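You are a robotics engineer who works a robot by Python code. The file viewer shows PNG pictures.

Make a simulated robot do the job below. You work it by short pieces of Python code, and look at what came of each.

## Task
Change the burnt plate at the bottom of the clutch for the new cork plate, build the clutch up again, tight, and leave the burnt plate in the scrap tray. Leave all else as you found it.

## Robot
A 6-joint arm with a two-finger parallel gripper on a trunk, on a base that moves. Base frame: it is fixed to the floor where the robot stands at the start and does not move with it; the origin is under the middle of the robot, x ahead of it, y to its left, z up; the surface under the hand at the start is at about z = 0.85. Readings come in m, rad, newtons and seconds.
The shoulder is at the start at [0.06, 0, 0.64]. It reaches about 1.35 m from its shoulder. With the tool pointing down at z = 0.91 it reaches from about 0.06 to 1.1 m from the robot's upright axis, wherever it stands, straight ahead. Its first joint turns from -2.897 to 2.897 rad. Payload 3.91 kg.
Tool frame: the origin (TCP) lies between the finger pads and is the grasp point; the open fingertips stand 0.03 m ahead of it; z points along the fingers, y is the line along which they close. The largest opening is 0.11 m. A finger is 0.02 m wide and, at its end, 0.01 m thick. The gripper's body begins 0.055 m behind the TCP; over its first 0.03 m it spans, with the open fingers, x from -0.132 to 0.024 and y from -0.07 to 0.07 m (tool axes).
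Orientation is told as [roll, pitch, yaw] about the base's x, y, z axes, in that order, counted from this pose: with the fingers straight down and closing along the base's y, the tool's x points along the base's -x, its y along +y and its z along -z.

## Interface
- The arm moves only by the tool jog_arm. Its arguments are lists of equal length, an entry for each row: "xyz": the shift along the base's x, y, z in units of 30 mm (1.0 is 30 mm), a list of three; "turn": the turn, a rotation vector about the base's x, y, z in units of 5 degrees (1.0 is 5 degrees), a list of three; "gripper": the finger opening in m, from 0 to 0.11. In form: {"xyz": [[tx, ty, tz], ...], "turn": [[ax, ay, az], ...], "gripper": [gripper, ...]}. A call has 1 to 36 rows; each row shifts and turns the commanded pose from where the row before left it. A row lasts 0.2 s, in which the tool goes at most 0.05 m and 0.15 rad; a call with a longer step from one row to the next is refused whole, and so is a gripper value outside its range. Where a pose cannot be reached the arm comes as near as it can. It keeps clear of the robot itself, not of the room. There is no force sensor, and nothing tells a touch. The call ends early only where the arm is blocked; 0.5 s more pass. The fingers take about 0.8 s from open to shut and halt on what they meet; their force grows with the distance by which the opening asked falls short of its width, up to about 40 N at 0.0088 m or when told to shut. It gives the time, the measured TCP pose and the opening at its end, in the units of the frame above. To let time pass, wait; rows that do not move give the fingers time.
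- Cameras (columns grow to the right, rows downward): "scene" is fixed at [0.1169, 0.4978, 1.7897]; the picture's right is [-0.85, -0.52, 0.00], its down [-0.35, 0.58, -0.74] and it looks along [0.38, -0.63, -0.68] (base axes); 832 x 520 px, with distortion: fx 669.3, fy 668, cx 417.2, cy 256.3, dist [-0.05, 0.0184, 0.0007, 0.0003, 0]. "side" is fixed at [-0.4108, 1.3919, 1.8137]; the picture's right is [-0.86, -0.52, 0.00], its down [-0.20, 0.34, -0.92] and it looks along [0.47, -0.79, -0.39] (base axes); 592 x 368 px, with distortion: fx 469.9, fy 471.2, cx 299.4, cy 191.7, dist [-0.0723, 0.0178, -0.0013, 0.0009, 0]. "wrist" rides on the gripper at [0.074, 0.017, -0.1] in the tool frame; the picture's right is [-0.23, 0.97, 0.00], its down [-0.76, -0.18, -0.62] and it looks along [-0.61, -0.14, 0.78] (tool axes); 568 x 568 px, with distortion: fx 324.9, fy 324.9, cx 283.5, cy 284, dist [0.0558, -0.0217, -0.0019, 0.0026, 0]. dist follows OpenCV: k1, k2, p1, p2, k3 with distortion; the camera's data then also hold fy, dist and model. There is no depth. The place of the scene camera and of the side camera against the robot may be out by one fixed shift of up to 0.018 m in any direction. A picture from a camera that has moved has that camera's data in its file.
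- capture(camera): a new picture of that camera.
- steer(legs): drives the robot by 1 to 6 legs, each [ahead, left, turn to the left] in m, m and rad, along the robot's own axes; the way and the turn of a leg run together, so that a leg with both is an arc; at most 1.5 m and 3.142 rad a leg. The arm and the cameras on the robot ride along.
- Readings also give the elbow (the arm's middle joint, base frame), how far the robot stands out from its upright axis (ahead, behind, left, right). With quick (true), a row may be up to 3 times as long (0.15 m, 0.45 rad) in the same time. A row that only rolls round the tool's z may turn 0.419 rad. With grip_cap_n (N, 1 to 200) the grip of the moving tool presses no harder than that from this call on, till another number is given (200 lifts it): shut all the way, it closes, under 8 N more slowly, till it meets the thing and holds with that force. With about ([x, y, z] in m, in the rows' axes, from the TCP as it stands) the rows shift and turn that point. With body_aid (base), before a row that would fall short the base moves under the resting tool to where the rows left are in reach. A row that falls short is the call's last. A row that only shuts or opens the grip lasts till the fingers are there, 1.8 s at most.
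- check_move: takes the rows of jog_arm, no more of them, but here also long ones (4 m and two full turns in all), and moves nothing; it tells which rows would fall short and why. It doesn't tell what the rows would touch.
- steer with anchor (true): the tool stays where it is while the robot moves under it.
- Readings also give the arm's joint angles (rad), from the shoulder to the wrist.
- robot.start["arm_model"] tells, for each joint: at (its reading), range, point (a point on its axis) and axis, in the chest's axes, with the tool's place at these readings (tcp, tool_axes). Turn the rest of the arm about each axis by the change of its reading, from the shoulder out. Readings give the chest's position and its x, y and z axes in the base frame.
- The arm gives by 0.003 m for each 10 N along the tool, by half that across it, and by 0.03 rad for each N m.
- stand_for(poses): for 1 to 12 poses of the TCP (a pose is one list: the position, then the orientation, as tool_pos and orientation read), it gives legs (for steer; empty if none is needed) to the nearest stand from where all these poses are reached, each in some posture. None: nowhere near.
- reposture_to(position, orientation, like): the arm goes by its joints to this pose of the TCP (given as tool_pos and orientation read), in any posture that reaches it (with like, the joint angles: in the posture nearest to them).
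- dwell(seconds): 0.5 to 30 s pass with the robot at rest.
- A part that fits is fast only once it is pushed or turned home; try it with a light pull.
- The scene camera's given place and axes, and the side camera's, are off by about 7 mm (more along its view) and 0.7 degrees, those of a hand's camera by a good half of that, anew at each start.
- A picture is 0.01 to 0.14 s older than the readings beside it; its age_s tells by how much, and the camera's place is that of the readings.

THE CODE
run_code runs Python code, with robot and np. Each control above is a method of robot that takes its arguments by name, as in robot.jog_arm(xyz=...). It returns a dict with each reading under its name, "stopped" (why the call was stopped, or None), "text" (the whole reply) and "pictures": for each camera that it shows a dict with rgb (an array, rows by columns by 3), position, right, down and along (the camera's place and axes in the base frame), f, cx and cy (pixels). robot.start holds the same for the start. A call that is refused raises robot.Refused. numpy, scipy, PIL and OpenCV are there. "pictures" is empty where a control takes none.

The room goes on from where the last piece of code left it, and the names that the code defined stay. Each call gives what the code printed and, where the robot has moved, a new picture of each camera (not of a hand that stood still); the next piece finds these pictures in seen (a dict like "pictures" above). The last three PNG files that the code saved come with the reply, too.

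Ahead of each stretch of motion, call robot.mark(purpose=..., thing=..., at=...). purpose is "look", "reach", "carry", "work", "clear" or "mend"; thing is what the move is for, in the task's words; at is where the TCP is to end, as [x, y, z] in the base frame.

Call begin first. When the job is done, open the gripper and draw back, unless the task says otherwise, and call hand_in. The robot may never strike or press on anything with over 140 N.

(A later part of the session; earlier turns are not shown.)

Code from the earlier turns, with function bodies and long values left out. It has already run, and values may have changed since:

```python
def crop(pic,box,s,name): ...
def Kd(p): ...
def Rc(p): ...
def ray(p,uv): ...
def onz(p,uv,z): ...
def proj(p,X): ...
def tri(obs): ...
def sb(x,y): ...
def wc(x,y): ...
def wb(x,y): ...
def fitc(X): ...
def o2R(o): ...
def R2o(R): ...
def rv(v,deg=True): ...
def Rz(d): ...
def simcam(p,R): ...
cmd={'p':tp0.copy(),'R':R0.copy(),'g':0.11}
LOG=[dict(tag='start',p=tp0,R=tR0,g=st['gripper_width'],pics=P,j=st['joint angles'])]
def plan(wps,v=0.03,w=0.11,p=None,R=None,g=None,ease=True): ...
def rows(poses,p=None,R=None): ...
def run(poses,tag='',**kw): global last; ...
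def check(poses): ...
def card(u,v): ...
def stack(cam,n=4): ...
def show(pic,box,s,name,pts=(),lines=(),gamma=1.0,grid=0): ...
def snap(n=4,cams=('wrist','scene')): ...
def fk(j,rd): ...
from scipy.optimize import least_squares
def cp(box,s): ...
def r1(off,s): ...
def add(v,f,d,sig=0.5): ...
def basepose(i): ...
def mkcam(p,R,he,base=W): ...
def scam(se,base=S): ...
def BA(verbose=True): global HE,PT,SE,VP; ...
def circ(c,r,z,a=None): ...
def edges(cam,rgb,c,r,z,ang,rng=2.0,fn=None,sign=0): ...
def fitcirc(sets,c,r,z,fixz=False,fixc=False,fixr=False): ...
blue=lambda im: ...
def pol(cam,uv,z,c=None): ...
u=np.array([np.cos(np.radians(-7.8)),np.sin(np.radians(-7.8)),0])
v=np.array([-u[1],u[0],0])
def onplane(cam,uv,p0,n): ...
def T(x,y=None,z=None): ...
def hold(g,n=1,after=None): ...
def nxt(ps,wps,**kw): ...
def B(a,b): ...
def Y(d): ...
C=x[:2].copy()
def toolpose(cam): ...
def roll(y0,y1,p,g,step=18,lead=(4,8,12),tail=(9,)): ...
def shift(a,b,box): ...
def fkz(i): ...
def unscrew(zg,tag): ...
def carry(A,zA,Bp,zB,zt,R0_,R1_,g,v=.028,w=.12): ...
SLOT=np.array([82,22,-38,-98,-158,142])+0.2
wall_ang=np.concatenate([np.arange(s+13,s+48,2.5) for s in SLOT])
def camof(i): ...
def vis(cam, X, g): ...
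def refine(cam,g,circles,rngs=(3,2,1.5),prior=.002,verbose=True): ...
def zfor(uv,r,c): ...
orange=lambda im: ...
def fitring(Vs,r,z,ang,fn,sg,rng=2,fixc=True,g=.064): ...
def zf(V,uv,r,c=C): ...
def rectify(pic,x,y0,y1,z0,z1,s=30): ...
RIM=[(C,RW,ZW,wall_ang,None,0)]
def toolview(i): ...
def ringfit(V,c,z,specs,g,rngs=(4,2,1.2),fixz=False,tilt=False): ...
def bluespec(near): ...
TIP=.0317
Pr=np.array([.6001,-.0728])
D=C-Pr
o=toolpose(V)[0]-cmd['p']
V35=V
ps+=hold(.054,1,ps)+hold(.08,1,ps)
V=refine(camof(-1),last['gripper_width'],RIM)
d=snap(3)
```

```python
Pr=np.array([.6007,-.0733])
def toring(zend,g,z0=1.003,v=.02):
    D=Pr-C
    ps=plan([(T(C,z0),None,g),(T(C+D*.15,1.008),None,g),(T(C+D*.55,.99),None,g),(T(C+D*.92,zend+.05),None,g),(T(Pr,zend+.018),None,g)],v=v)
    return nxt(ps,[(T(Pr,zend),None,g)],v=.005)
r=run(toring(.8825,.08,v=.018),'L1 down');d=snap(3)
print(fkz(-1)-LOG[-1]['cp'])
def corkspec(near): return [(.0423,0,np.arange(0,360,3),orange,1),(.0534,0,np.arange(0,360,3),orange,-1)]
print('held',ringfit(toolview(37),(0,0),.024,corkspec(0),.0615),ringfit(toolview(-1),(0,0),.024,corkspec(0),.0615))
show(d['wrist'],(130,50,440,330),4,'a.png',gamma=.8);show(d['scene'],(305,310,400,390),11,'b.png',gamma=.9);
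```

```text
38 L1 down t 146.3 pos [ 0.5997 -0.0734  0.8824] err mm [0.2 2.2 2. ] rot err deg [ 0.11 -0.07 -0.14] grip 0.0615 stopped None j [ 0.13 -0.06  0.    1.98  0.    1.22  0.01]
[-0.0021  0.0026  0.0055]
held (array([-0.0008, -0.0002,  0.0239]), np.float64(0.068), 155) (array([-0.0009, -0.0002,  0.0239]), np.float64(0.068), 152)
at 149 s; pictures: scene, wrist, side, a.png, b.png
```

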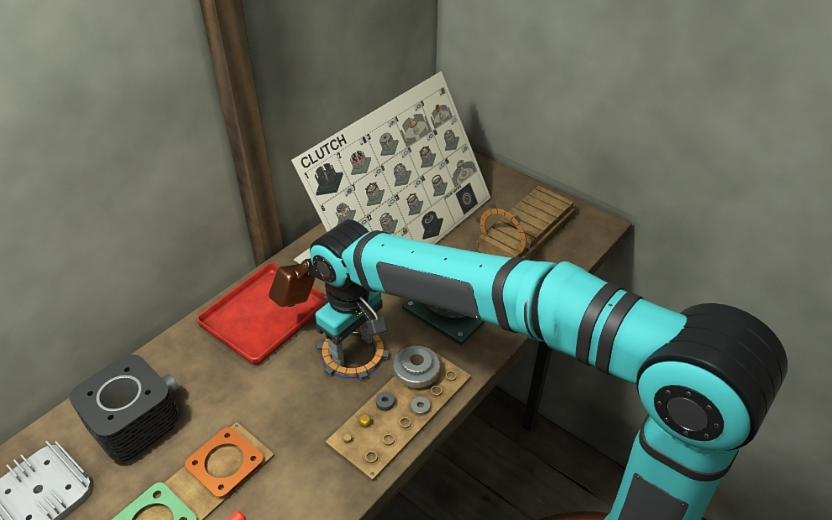

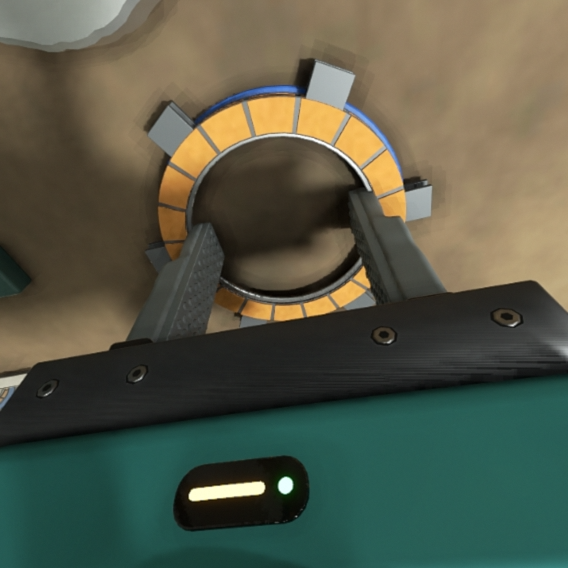

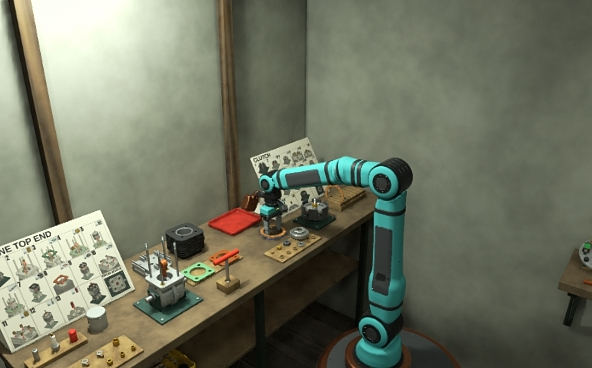

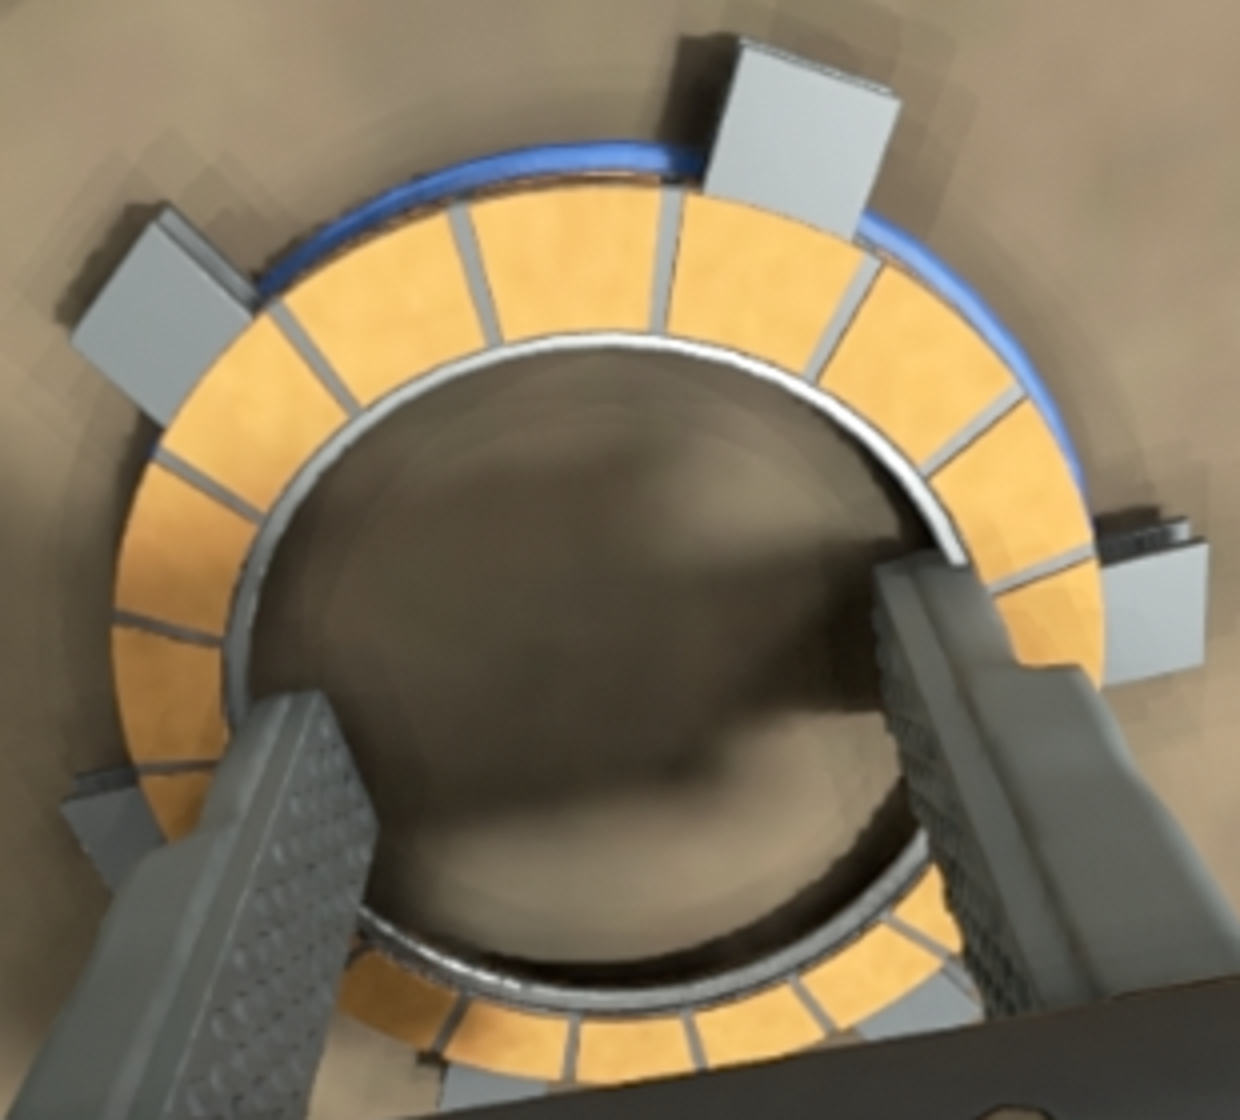

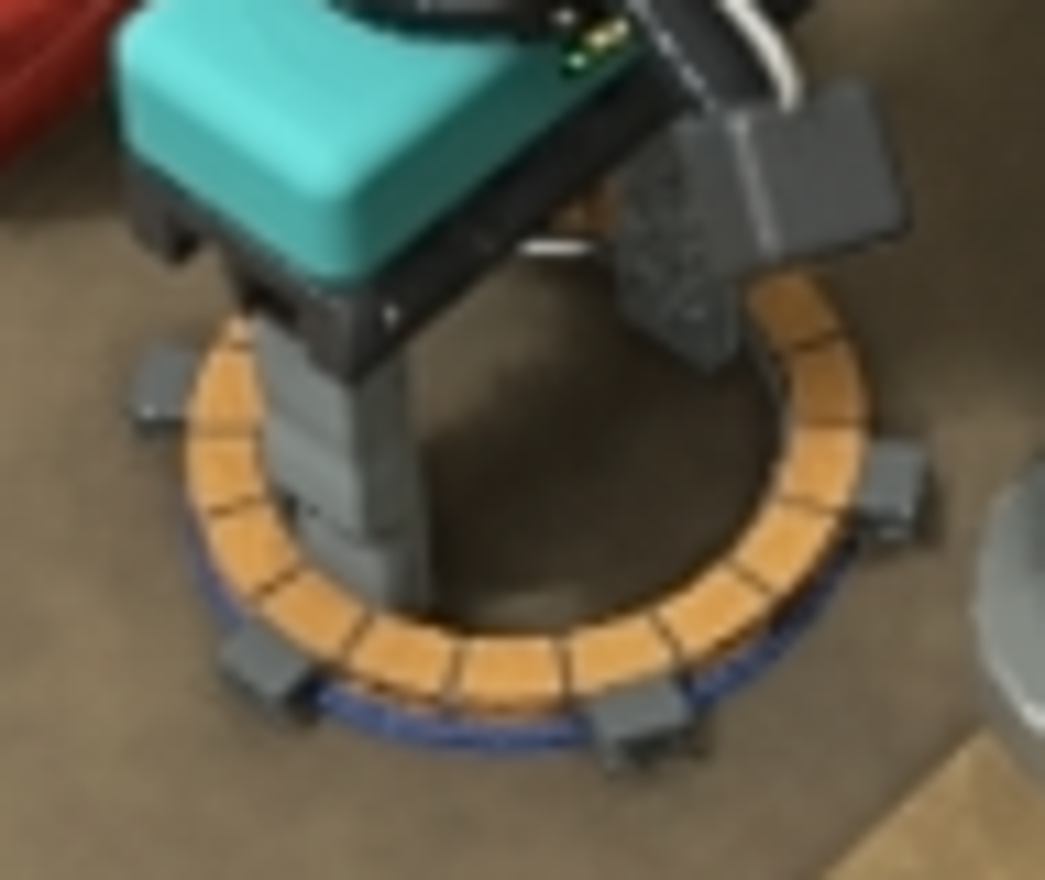

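```python
print(cmd['p'],cmd['g'],len(LOG))
robot.mark(purpose='clear',thing='top cork and steel plates',at=T(Pr,.91).tolist())
r=run(hold(.052,2),'release L1');d=snap(2)
print('free',ringfit(toolview(-1),(0,0),.024,corkspec(0),.052),fkz(-1)-LOG[-1]['cp'])
robot.mark(purpose='reach',thing='lower steel and cork plates',at=T(C,.941).tolist())
def toclutch(z0,g,zend=1.0):
    D=C-Pr
    return plan([(T(Pr,z0),None,g),(T(Pr+D*.15,.968),None,g),(T(Pr+D*.6,1.008),None,g),(T(C,zend),None,g)],v=.028)
r=run(toclutch(.912,.052),'above plates 2');d=snap(3);V=refine(camof(-1),.052,RIM); o=toolpose(V)[0]-cmd['p'];print(o)
show(d['wrist'],(160,40,410,290),5,'a.png',gamma=.9,grid=20);show(d['scene'],(305,235,510,390),6,'b.png',gamma=.9);
```

```text
[ 0.5995 -0.0756  0.8804] 0.08 39
39 release L1 t 149.8 pos [ 0.6015 -0.0738  0.8824] err mm [2.  1.8 2. ] rot err deg [-0.02 -0.11 -0.02] grip 0.0519 stopped None j [ 0.14 -0.06  0.    1.98  0.    1.22  0.  ]
free (array([-0.0012,  0.0007,  0.0239]), np.float64(0.073), 151) [-0.0031  0.0014  0.0034]
40 above plates 2 t 153.4 pos [ 0.5055 -0.2662  0.9993] err mm [1.  2.  1.4] rot err deg [-0.02 -0.11 -0.02] grip 0.0519 stopped None j [ 0.54 -0.13  0.    1.84  0.    1.43 -0.4 ]
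refine shift mm [0.1  0.15 0.03] n 57 med 0.05
[0.0013 0.0022 0.0019]
at 153 s; pictures: scene, wrist, side, a.png, b.png
```

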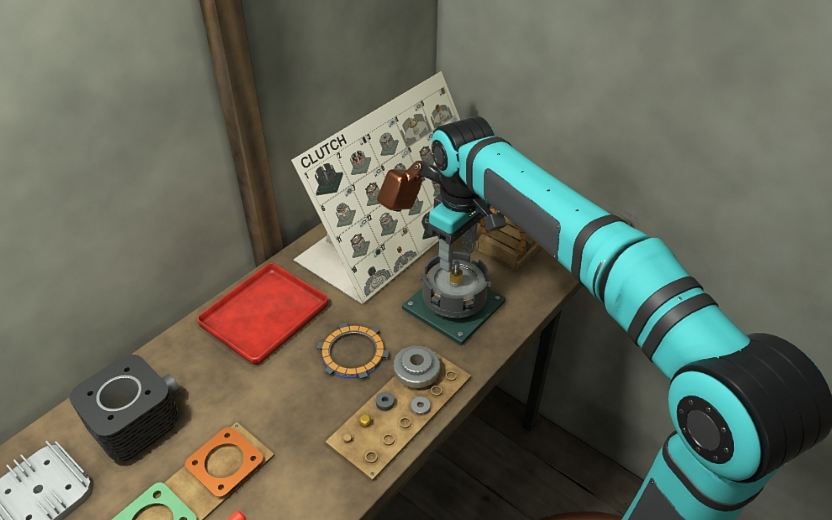

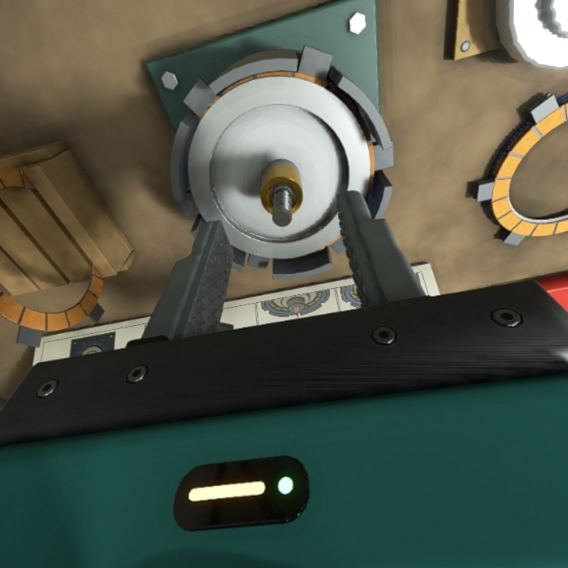

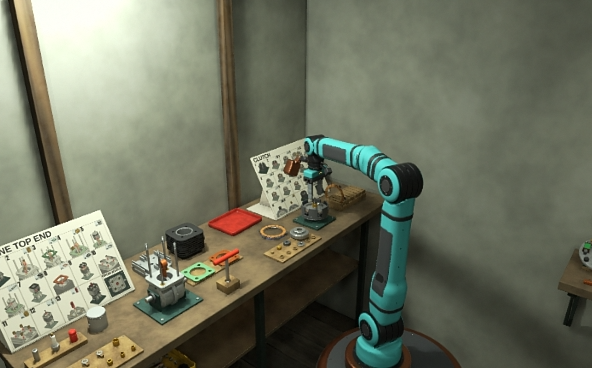

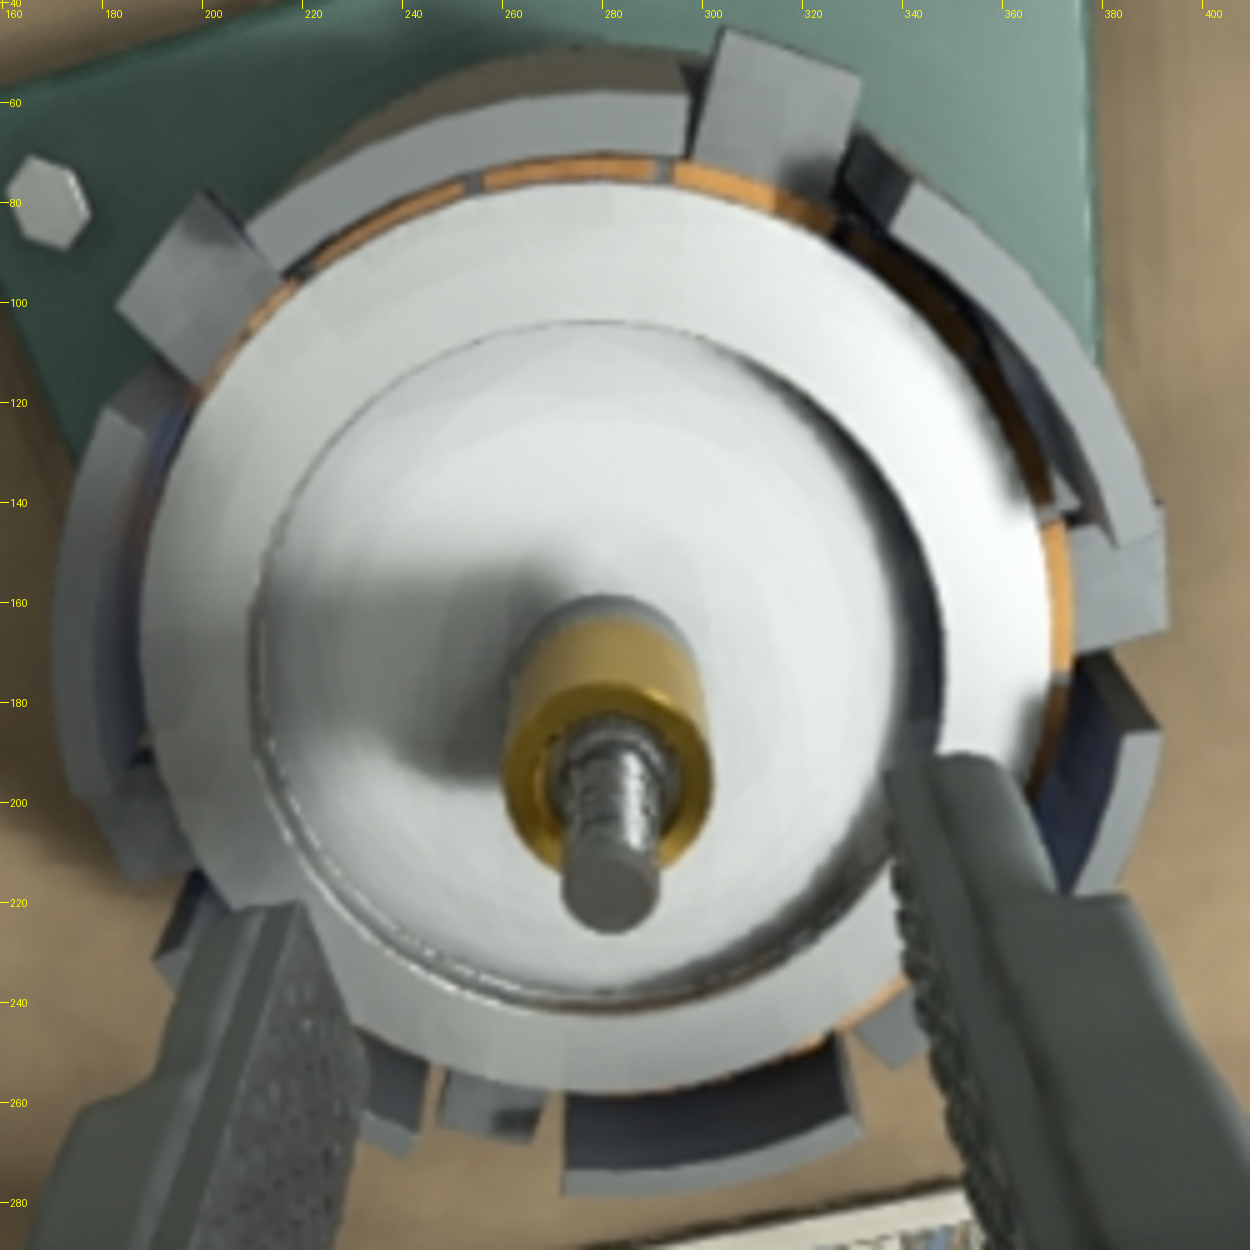

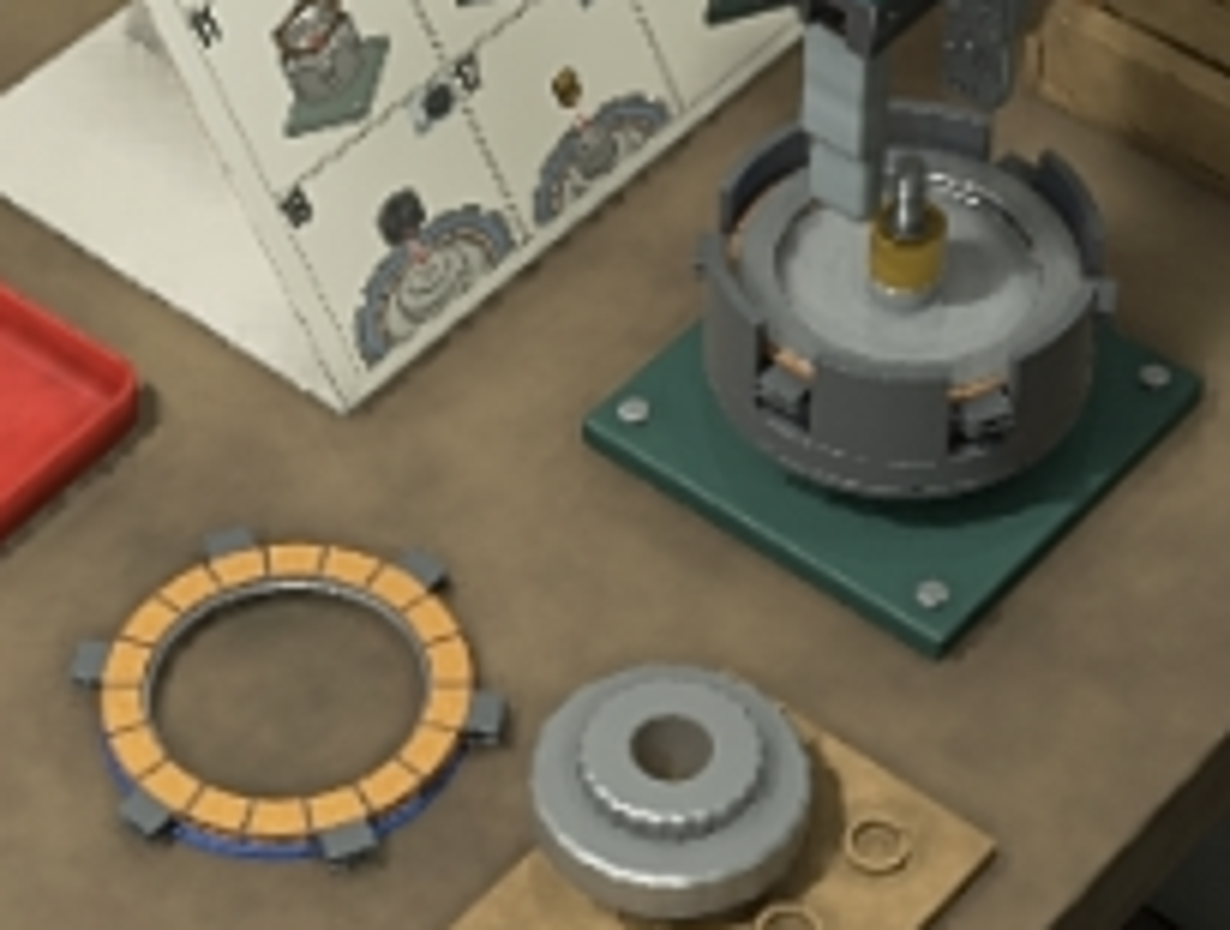

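```python
ps=plan([(T(C,.96),None,.052)],v=.014);ps=nxt(ps,[(T(C,.9403),None,.052)],v=.006);ps+=hold(.052,1,ps)+hold(.08,1,ps)
r=run(ps,'spread in s1 s2');d=snap(2);V=refine(camof(-1),last['gripper_width'],RIM); print(toolpose(V)[0],fkz(-1)-LOG[-1]['cp'])
show(d['wrist'],(130,50,440,330),4,'c.png',gamma=.8)
robot.mark(purpose='carry',thing='lower steel and cork plates',at=T(Pr,.89).tolist())
r=run(plan([(T(C,.975),None,.08)],v=.006),'lift L2');d=snap(3)
show(d['wrist'],(130,50,440,330),4,'a.png',gamma=.8);show(d['scene'],(400,235,510,330),10,'b.png',gamma=.9);
```

```text
41 spread in s1 s2 t 160.9 pos [ 0.5056 -0.2653  0.9406] err mm [1.1 2.9 2.4] rot err deg [-0.01 -0.06 -0.02] grip 0.0603 stopped None j [ 0.54 -0.12  0.    1.93  0.    1.33 -0.4 ]
refine shift mm [-0.12  0.42  1.26] n 42 med 0.03
[ 0.5057 -0.2651  0.9418] [-0.001   0.0025  0.0037]
42 lift L2 t 164.4 pos [ 0.5053 -0.2651  0.9751] err mm [0.8 3.1 2.2] rot err deg [ 0.12  0.04 -0.02] grip 0.0604 stopped None j [ 0.54 -0.13  0.    1.88  0.    1.39 -0.4 ]
at 167 s; pictures: scene, wrist, side, c.png, a.png, b.png
```

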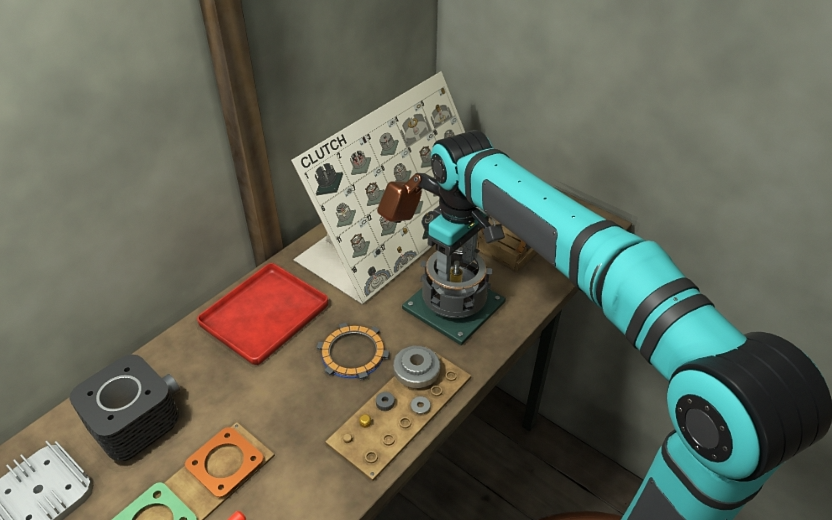

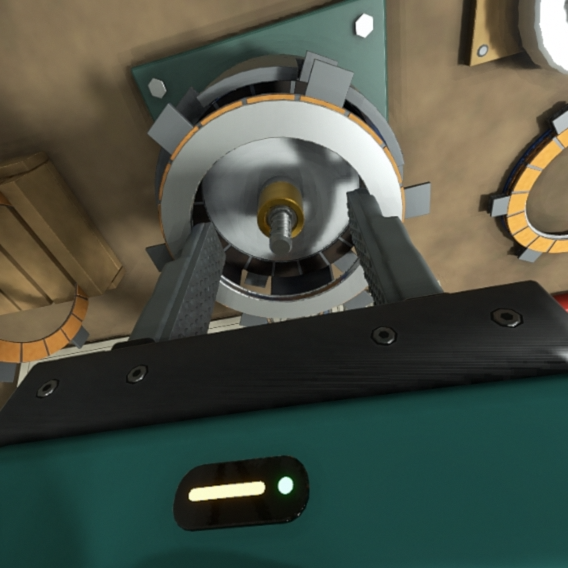

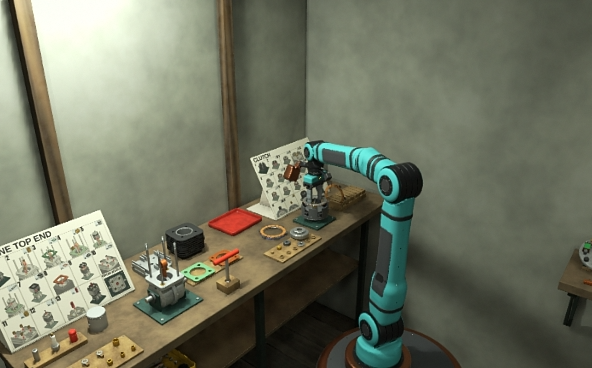

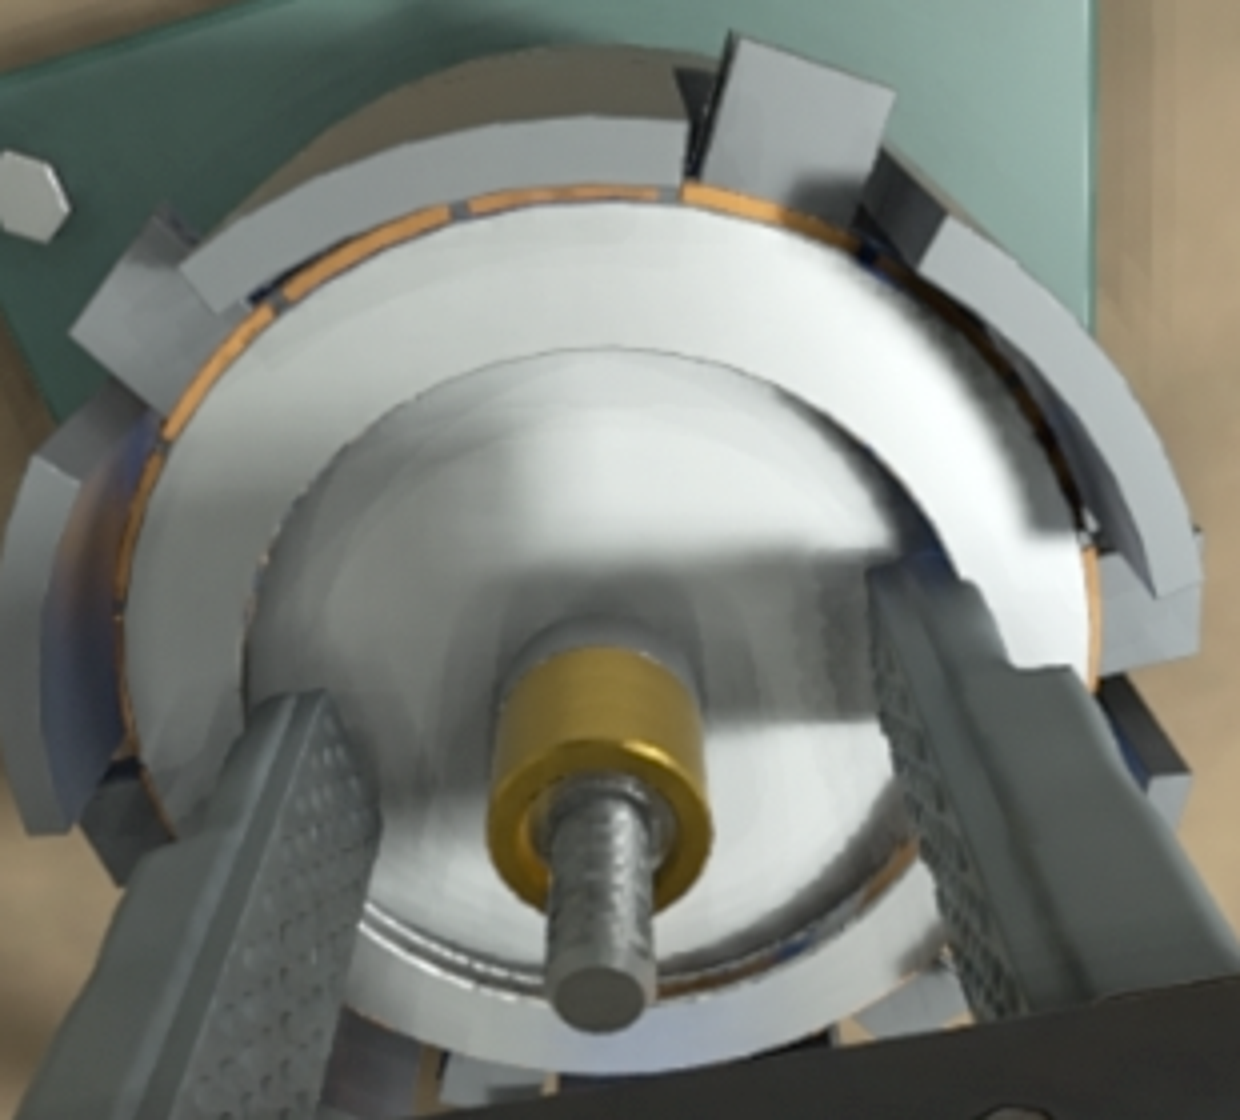

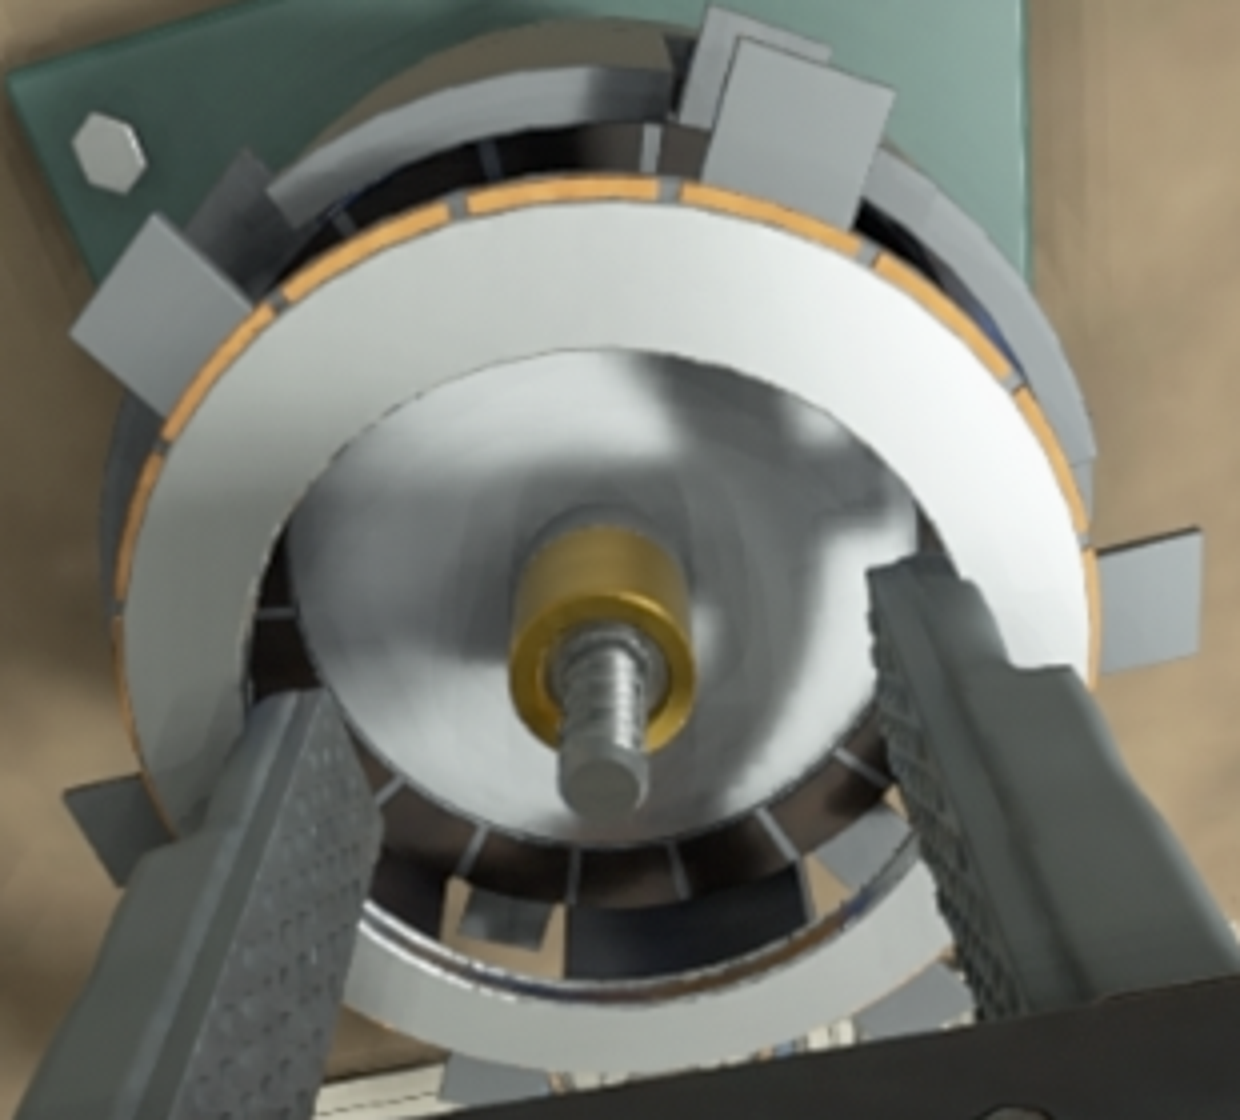

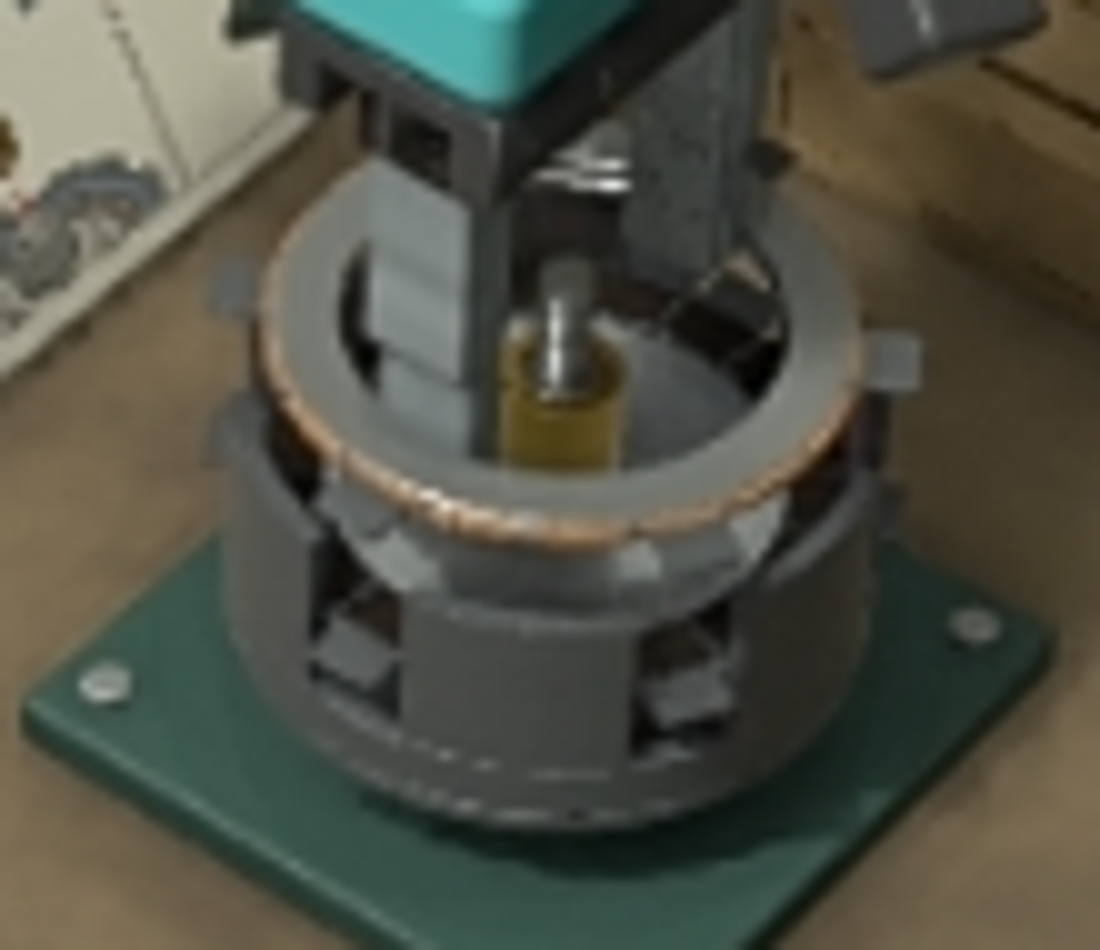

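```python
w2=stack('wrist',2);print('creep',shift(LOG[-1]['pics']['wrist'],w2,(250,290,330,312)))
Pr=np.array([.6012,-.0733])
r=run(toring(.8878,.08,v=.018),'L2 down');d=snap(3)
print(fkz(-1)-LOG[-1]['cp'])
show(d['wrist'],(130,50,440,330),4,'a.png',gamma=.8);show(d['scene'],(305,310,400,390),11,'b.png',gamma=.9);
```

```text
creep (array([-0.01, -0.01], dtype=float32), 1.0)
43 L2 down t 174.6 pos [ 0.6013 -0.0719  0.888 ] err mm [1.3 3.7 2.3] rot err deg [-0.01 -0.06 -0.02] grip 0.0604 stopped None j [ 0.13 -0.06  0.    1.97  0.    1.23  0.01]
[-0.0021  0.0025  0.0045]
at 177 s; pictures: scene, wrist, side, a.png, b.png
```

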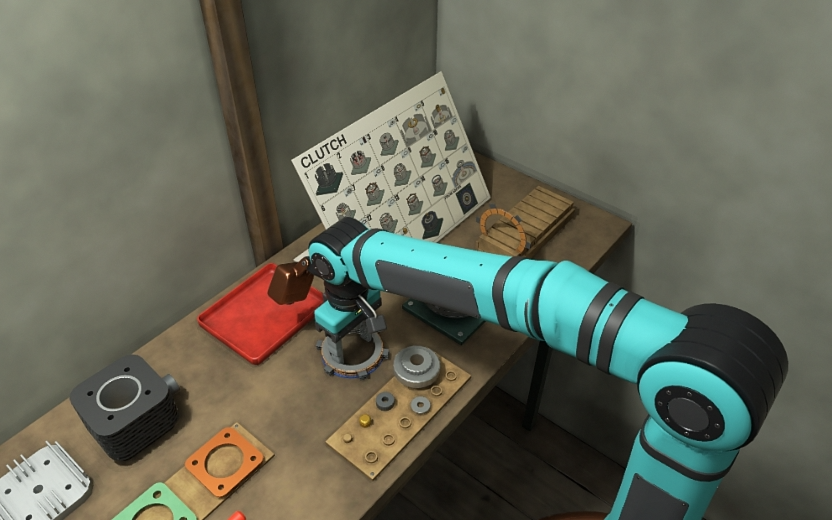

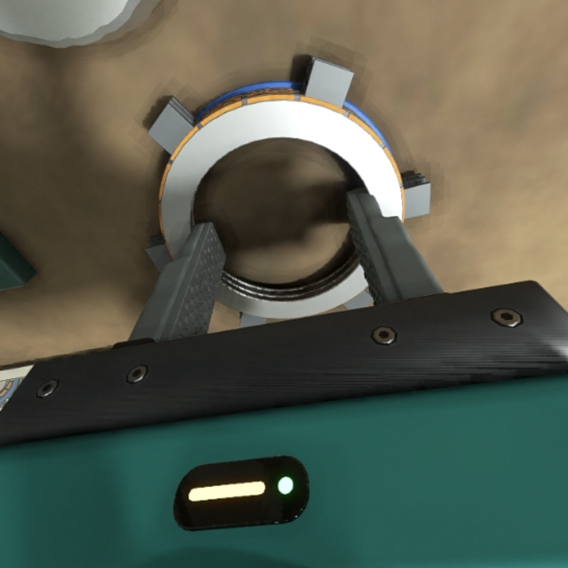

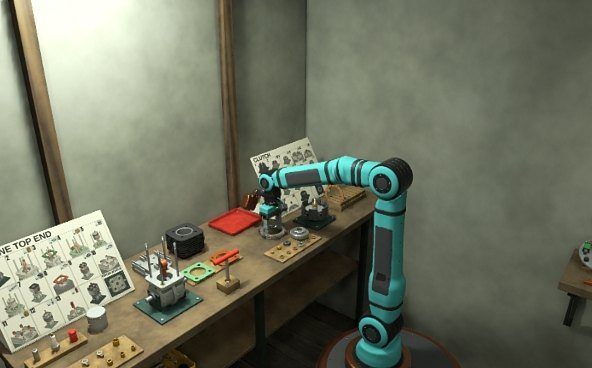

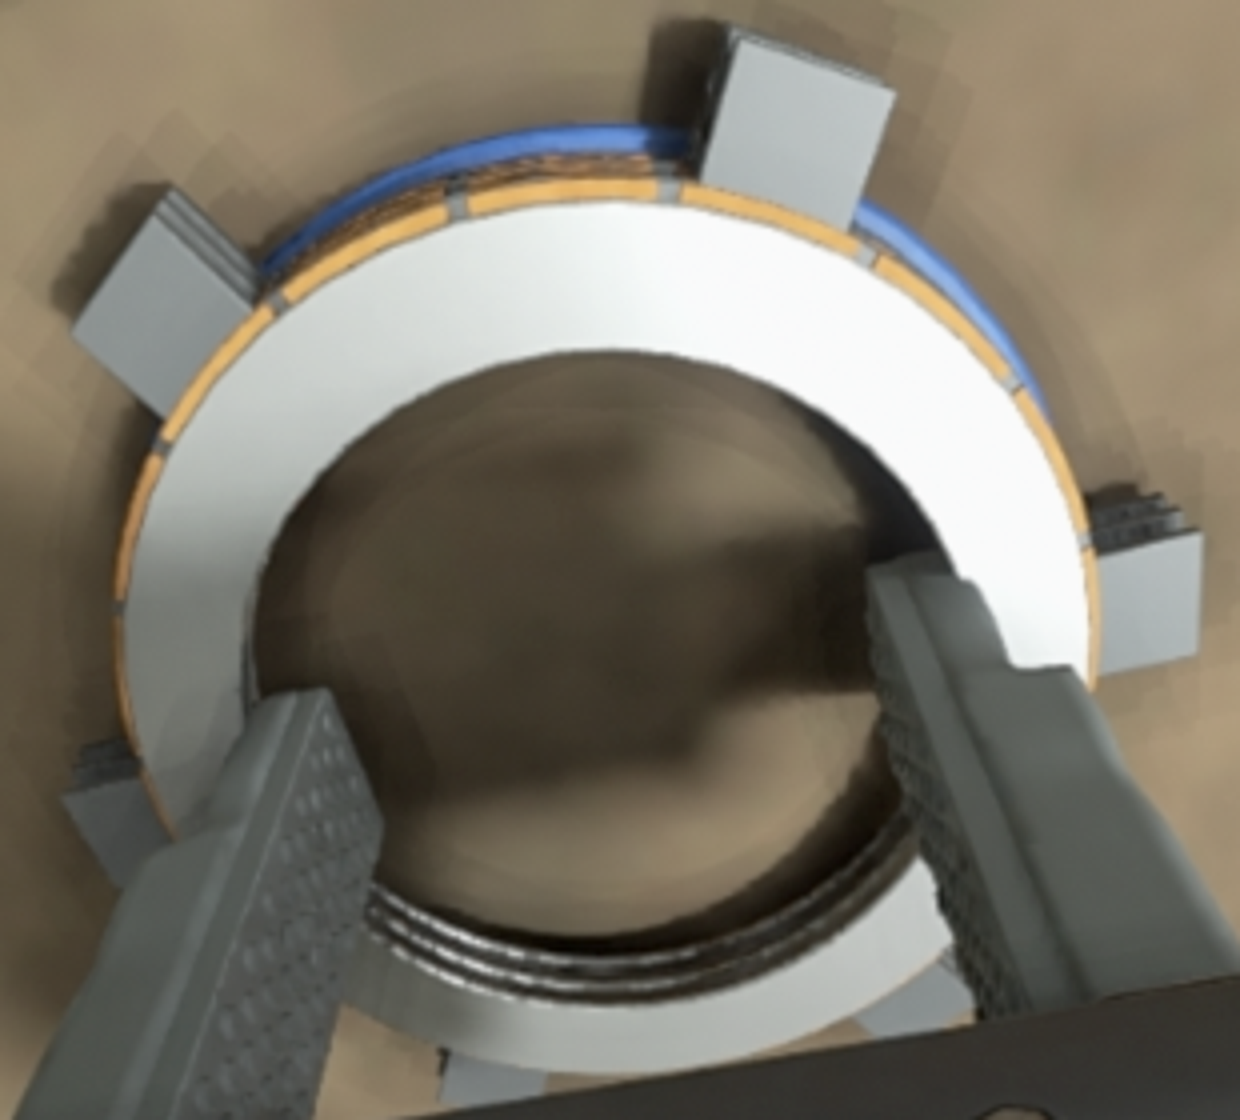

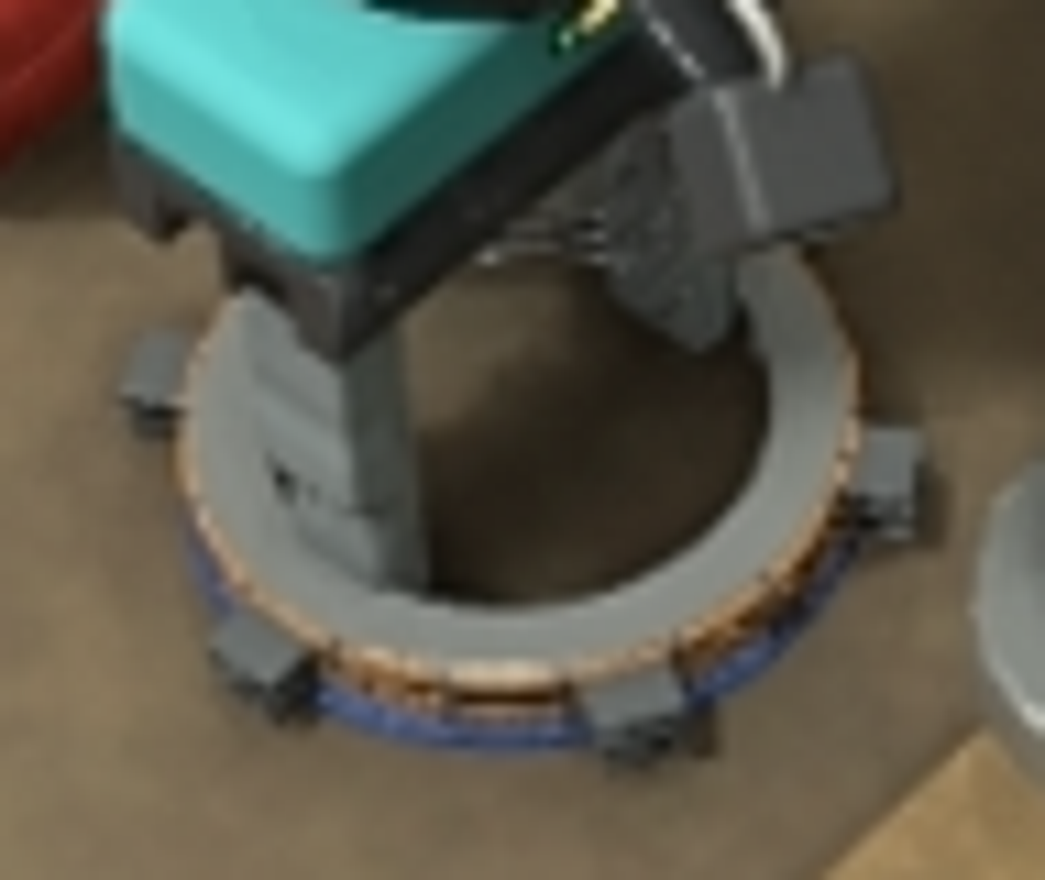

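```python
robot.mark(purpose='clear',thing='lower steel and cork plates',at=T(Pr,.915).tolist())
r=run(hold(.052,2),'release L2');d=snap(2);print(fkz(-1)-LOG[-1]['cp'])
show(d['wrist'],(130,50,440,330),3,'c.png',gamma=.8)
e82=np.array([np.cos(np.radians(82.2)),np.sin(np.radians(82.2))])
Rp=rv(-4*u)@Y(-7.8)   # outer (+v) finger a little lower
print(Rp[:,1],Rp[:,2])
Pp=C+e82*.0526
tipP=lambda xy,z,R:T(np.r_[xy,z]-R[:,2]*TIP)
robot.mark(purpose='reach',thing='burnt plate',at=tipP(Pp,.909,Rp).tolist())
D=Pp-Pr
ps=plan([(T(Pr,.918),None,.052),(T(Pr+D*.15,.965),None,.045),(T(Pr+D*.6,1.0),Rp,.036),(tipP(Pp,.962,Rp),Rp,.036)],v=.026)
r=run(ps,'above burnt');d=snap(3);V=refine(camof(-1),.036,RIM); o=toolpose(V)[0]-cmd['p'];print(o)
SC=scam(SE)
X=onz(SC,[(197,319),(270,263),(330,300),(256,361)],0.865);print('tray',X@u,X@v)
X=onz(SC,[(256,267),(283,251),(100,373),(20,430),(150,337)],0.85);print('post/wall foot',X@u,X@v)
show(d['wrist'],(60,30,400,300),4,'a.png',gamma=.7,grid=20);show(d['scene'],(170,200,350,380),6,'b.png',gamma=.8,grid=20);
```

```text
44 release L2 t 178.8 pos [ 0.6011 -0.0719  0.8884] err mm [1.1 3.7 2.7] rot err deg [ 0.24  0.08 -0.14] grip 0.0522 stopped None j [ 0.13 -0.06  0.    1.97  0.    1.23  0.01]
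[-0.0023  0.0025  0.0045]
[ 0.1354  0.9883 -0.0698] [-0.0095 -0.0691 -0.9976]
45 above burnt t 181.9 pos [ 0.5135 -0.2118  0.9937] err mm [1.5 2.1 2.2] rot err deg [ 0.14 -0.19 -0.39] grip 0.0361 stopped None j [ 0.41 -0.17  0.    1.88 -0.06  1.41 -0.26]
refine shift mm [0.27 0.76 0.79] n 71 med 0.07
[0.0016 0.003  0.0032]
tray [0.867  0.8763 0.7137 0.7099] [ 0.1456 -0.0391 -0.0443  0.1393]
post/wall foot [0.9027 0.8963 0.9085 0.9066 0.9108] [-0.0223 -0.089   0.3254  0.4727  0.2217]
at 182 s; pictures: scene, wrist, side, c.png, a.png, b.png
```

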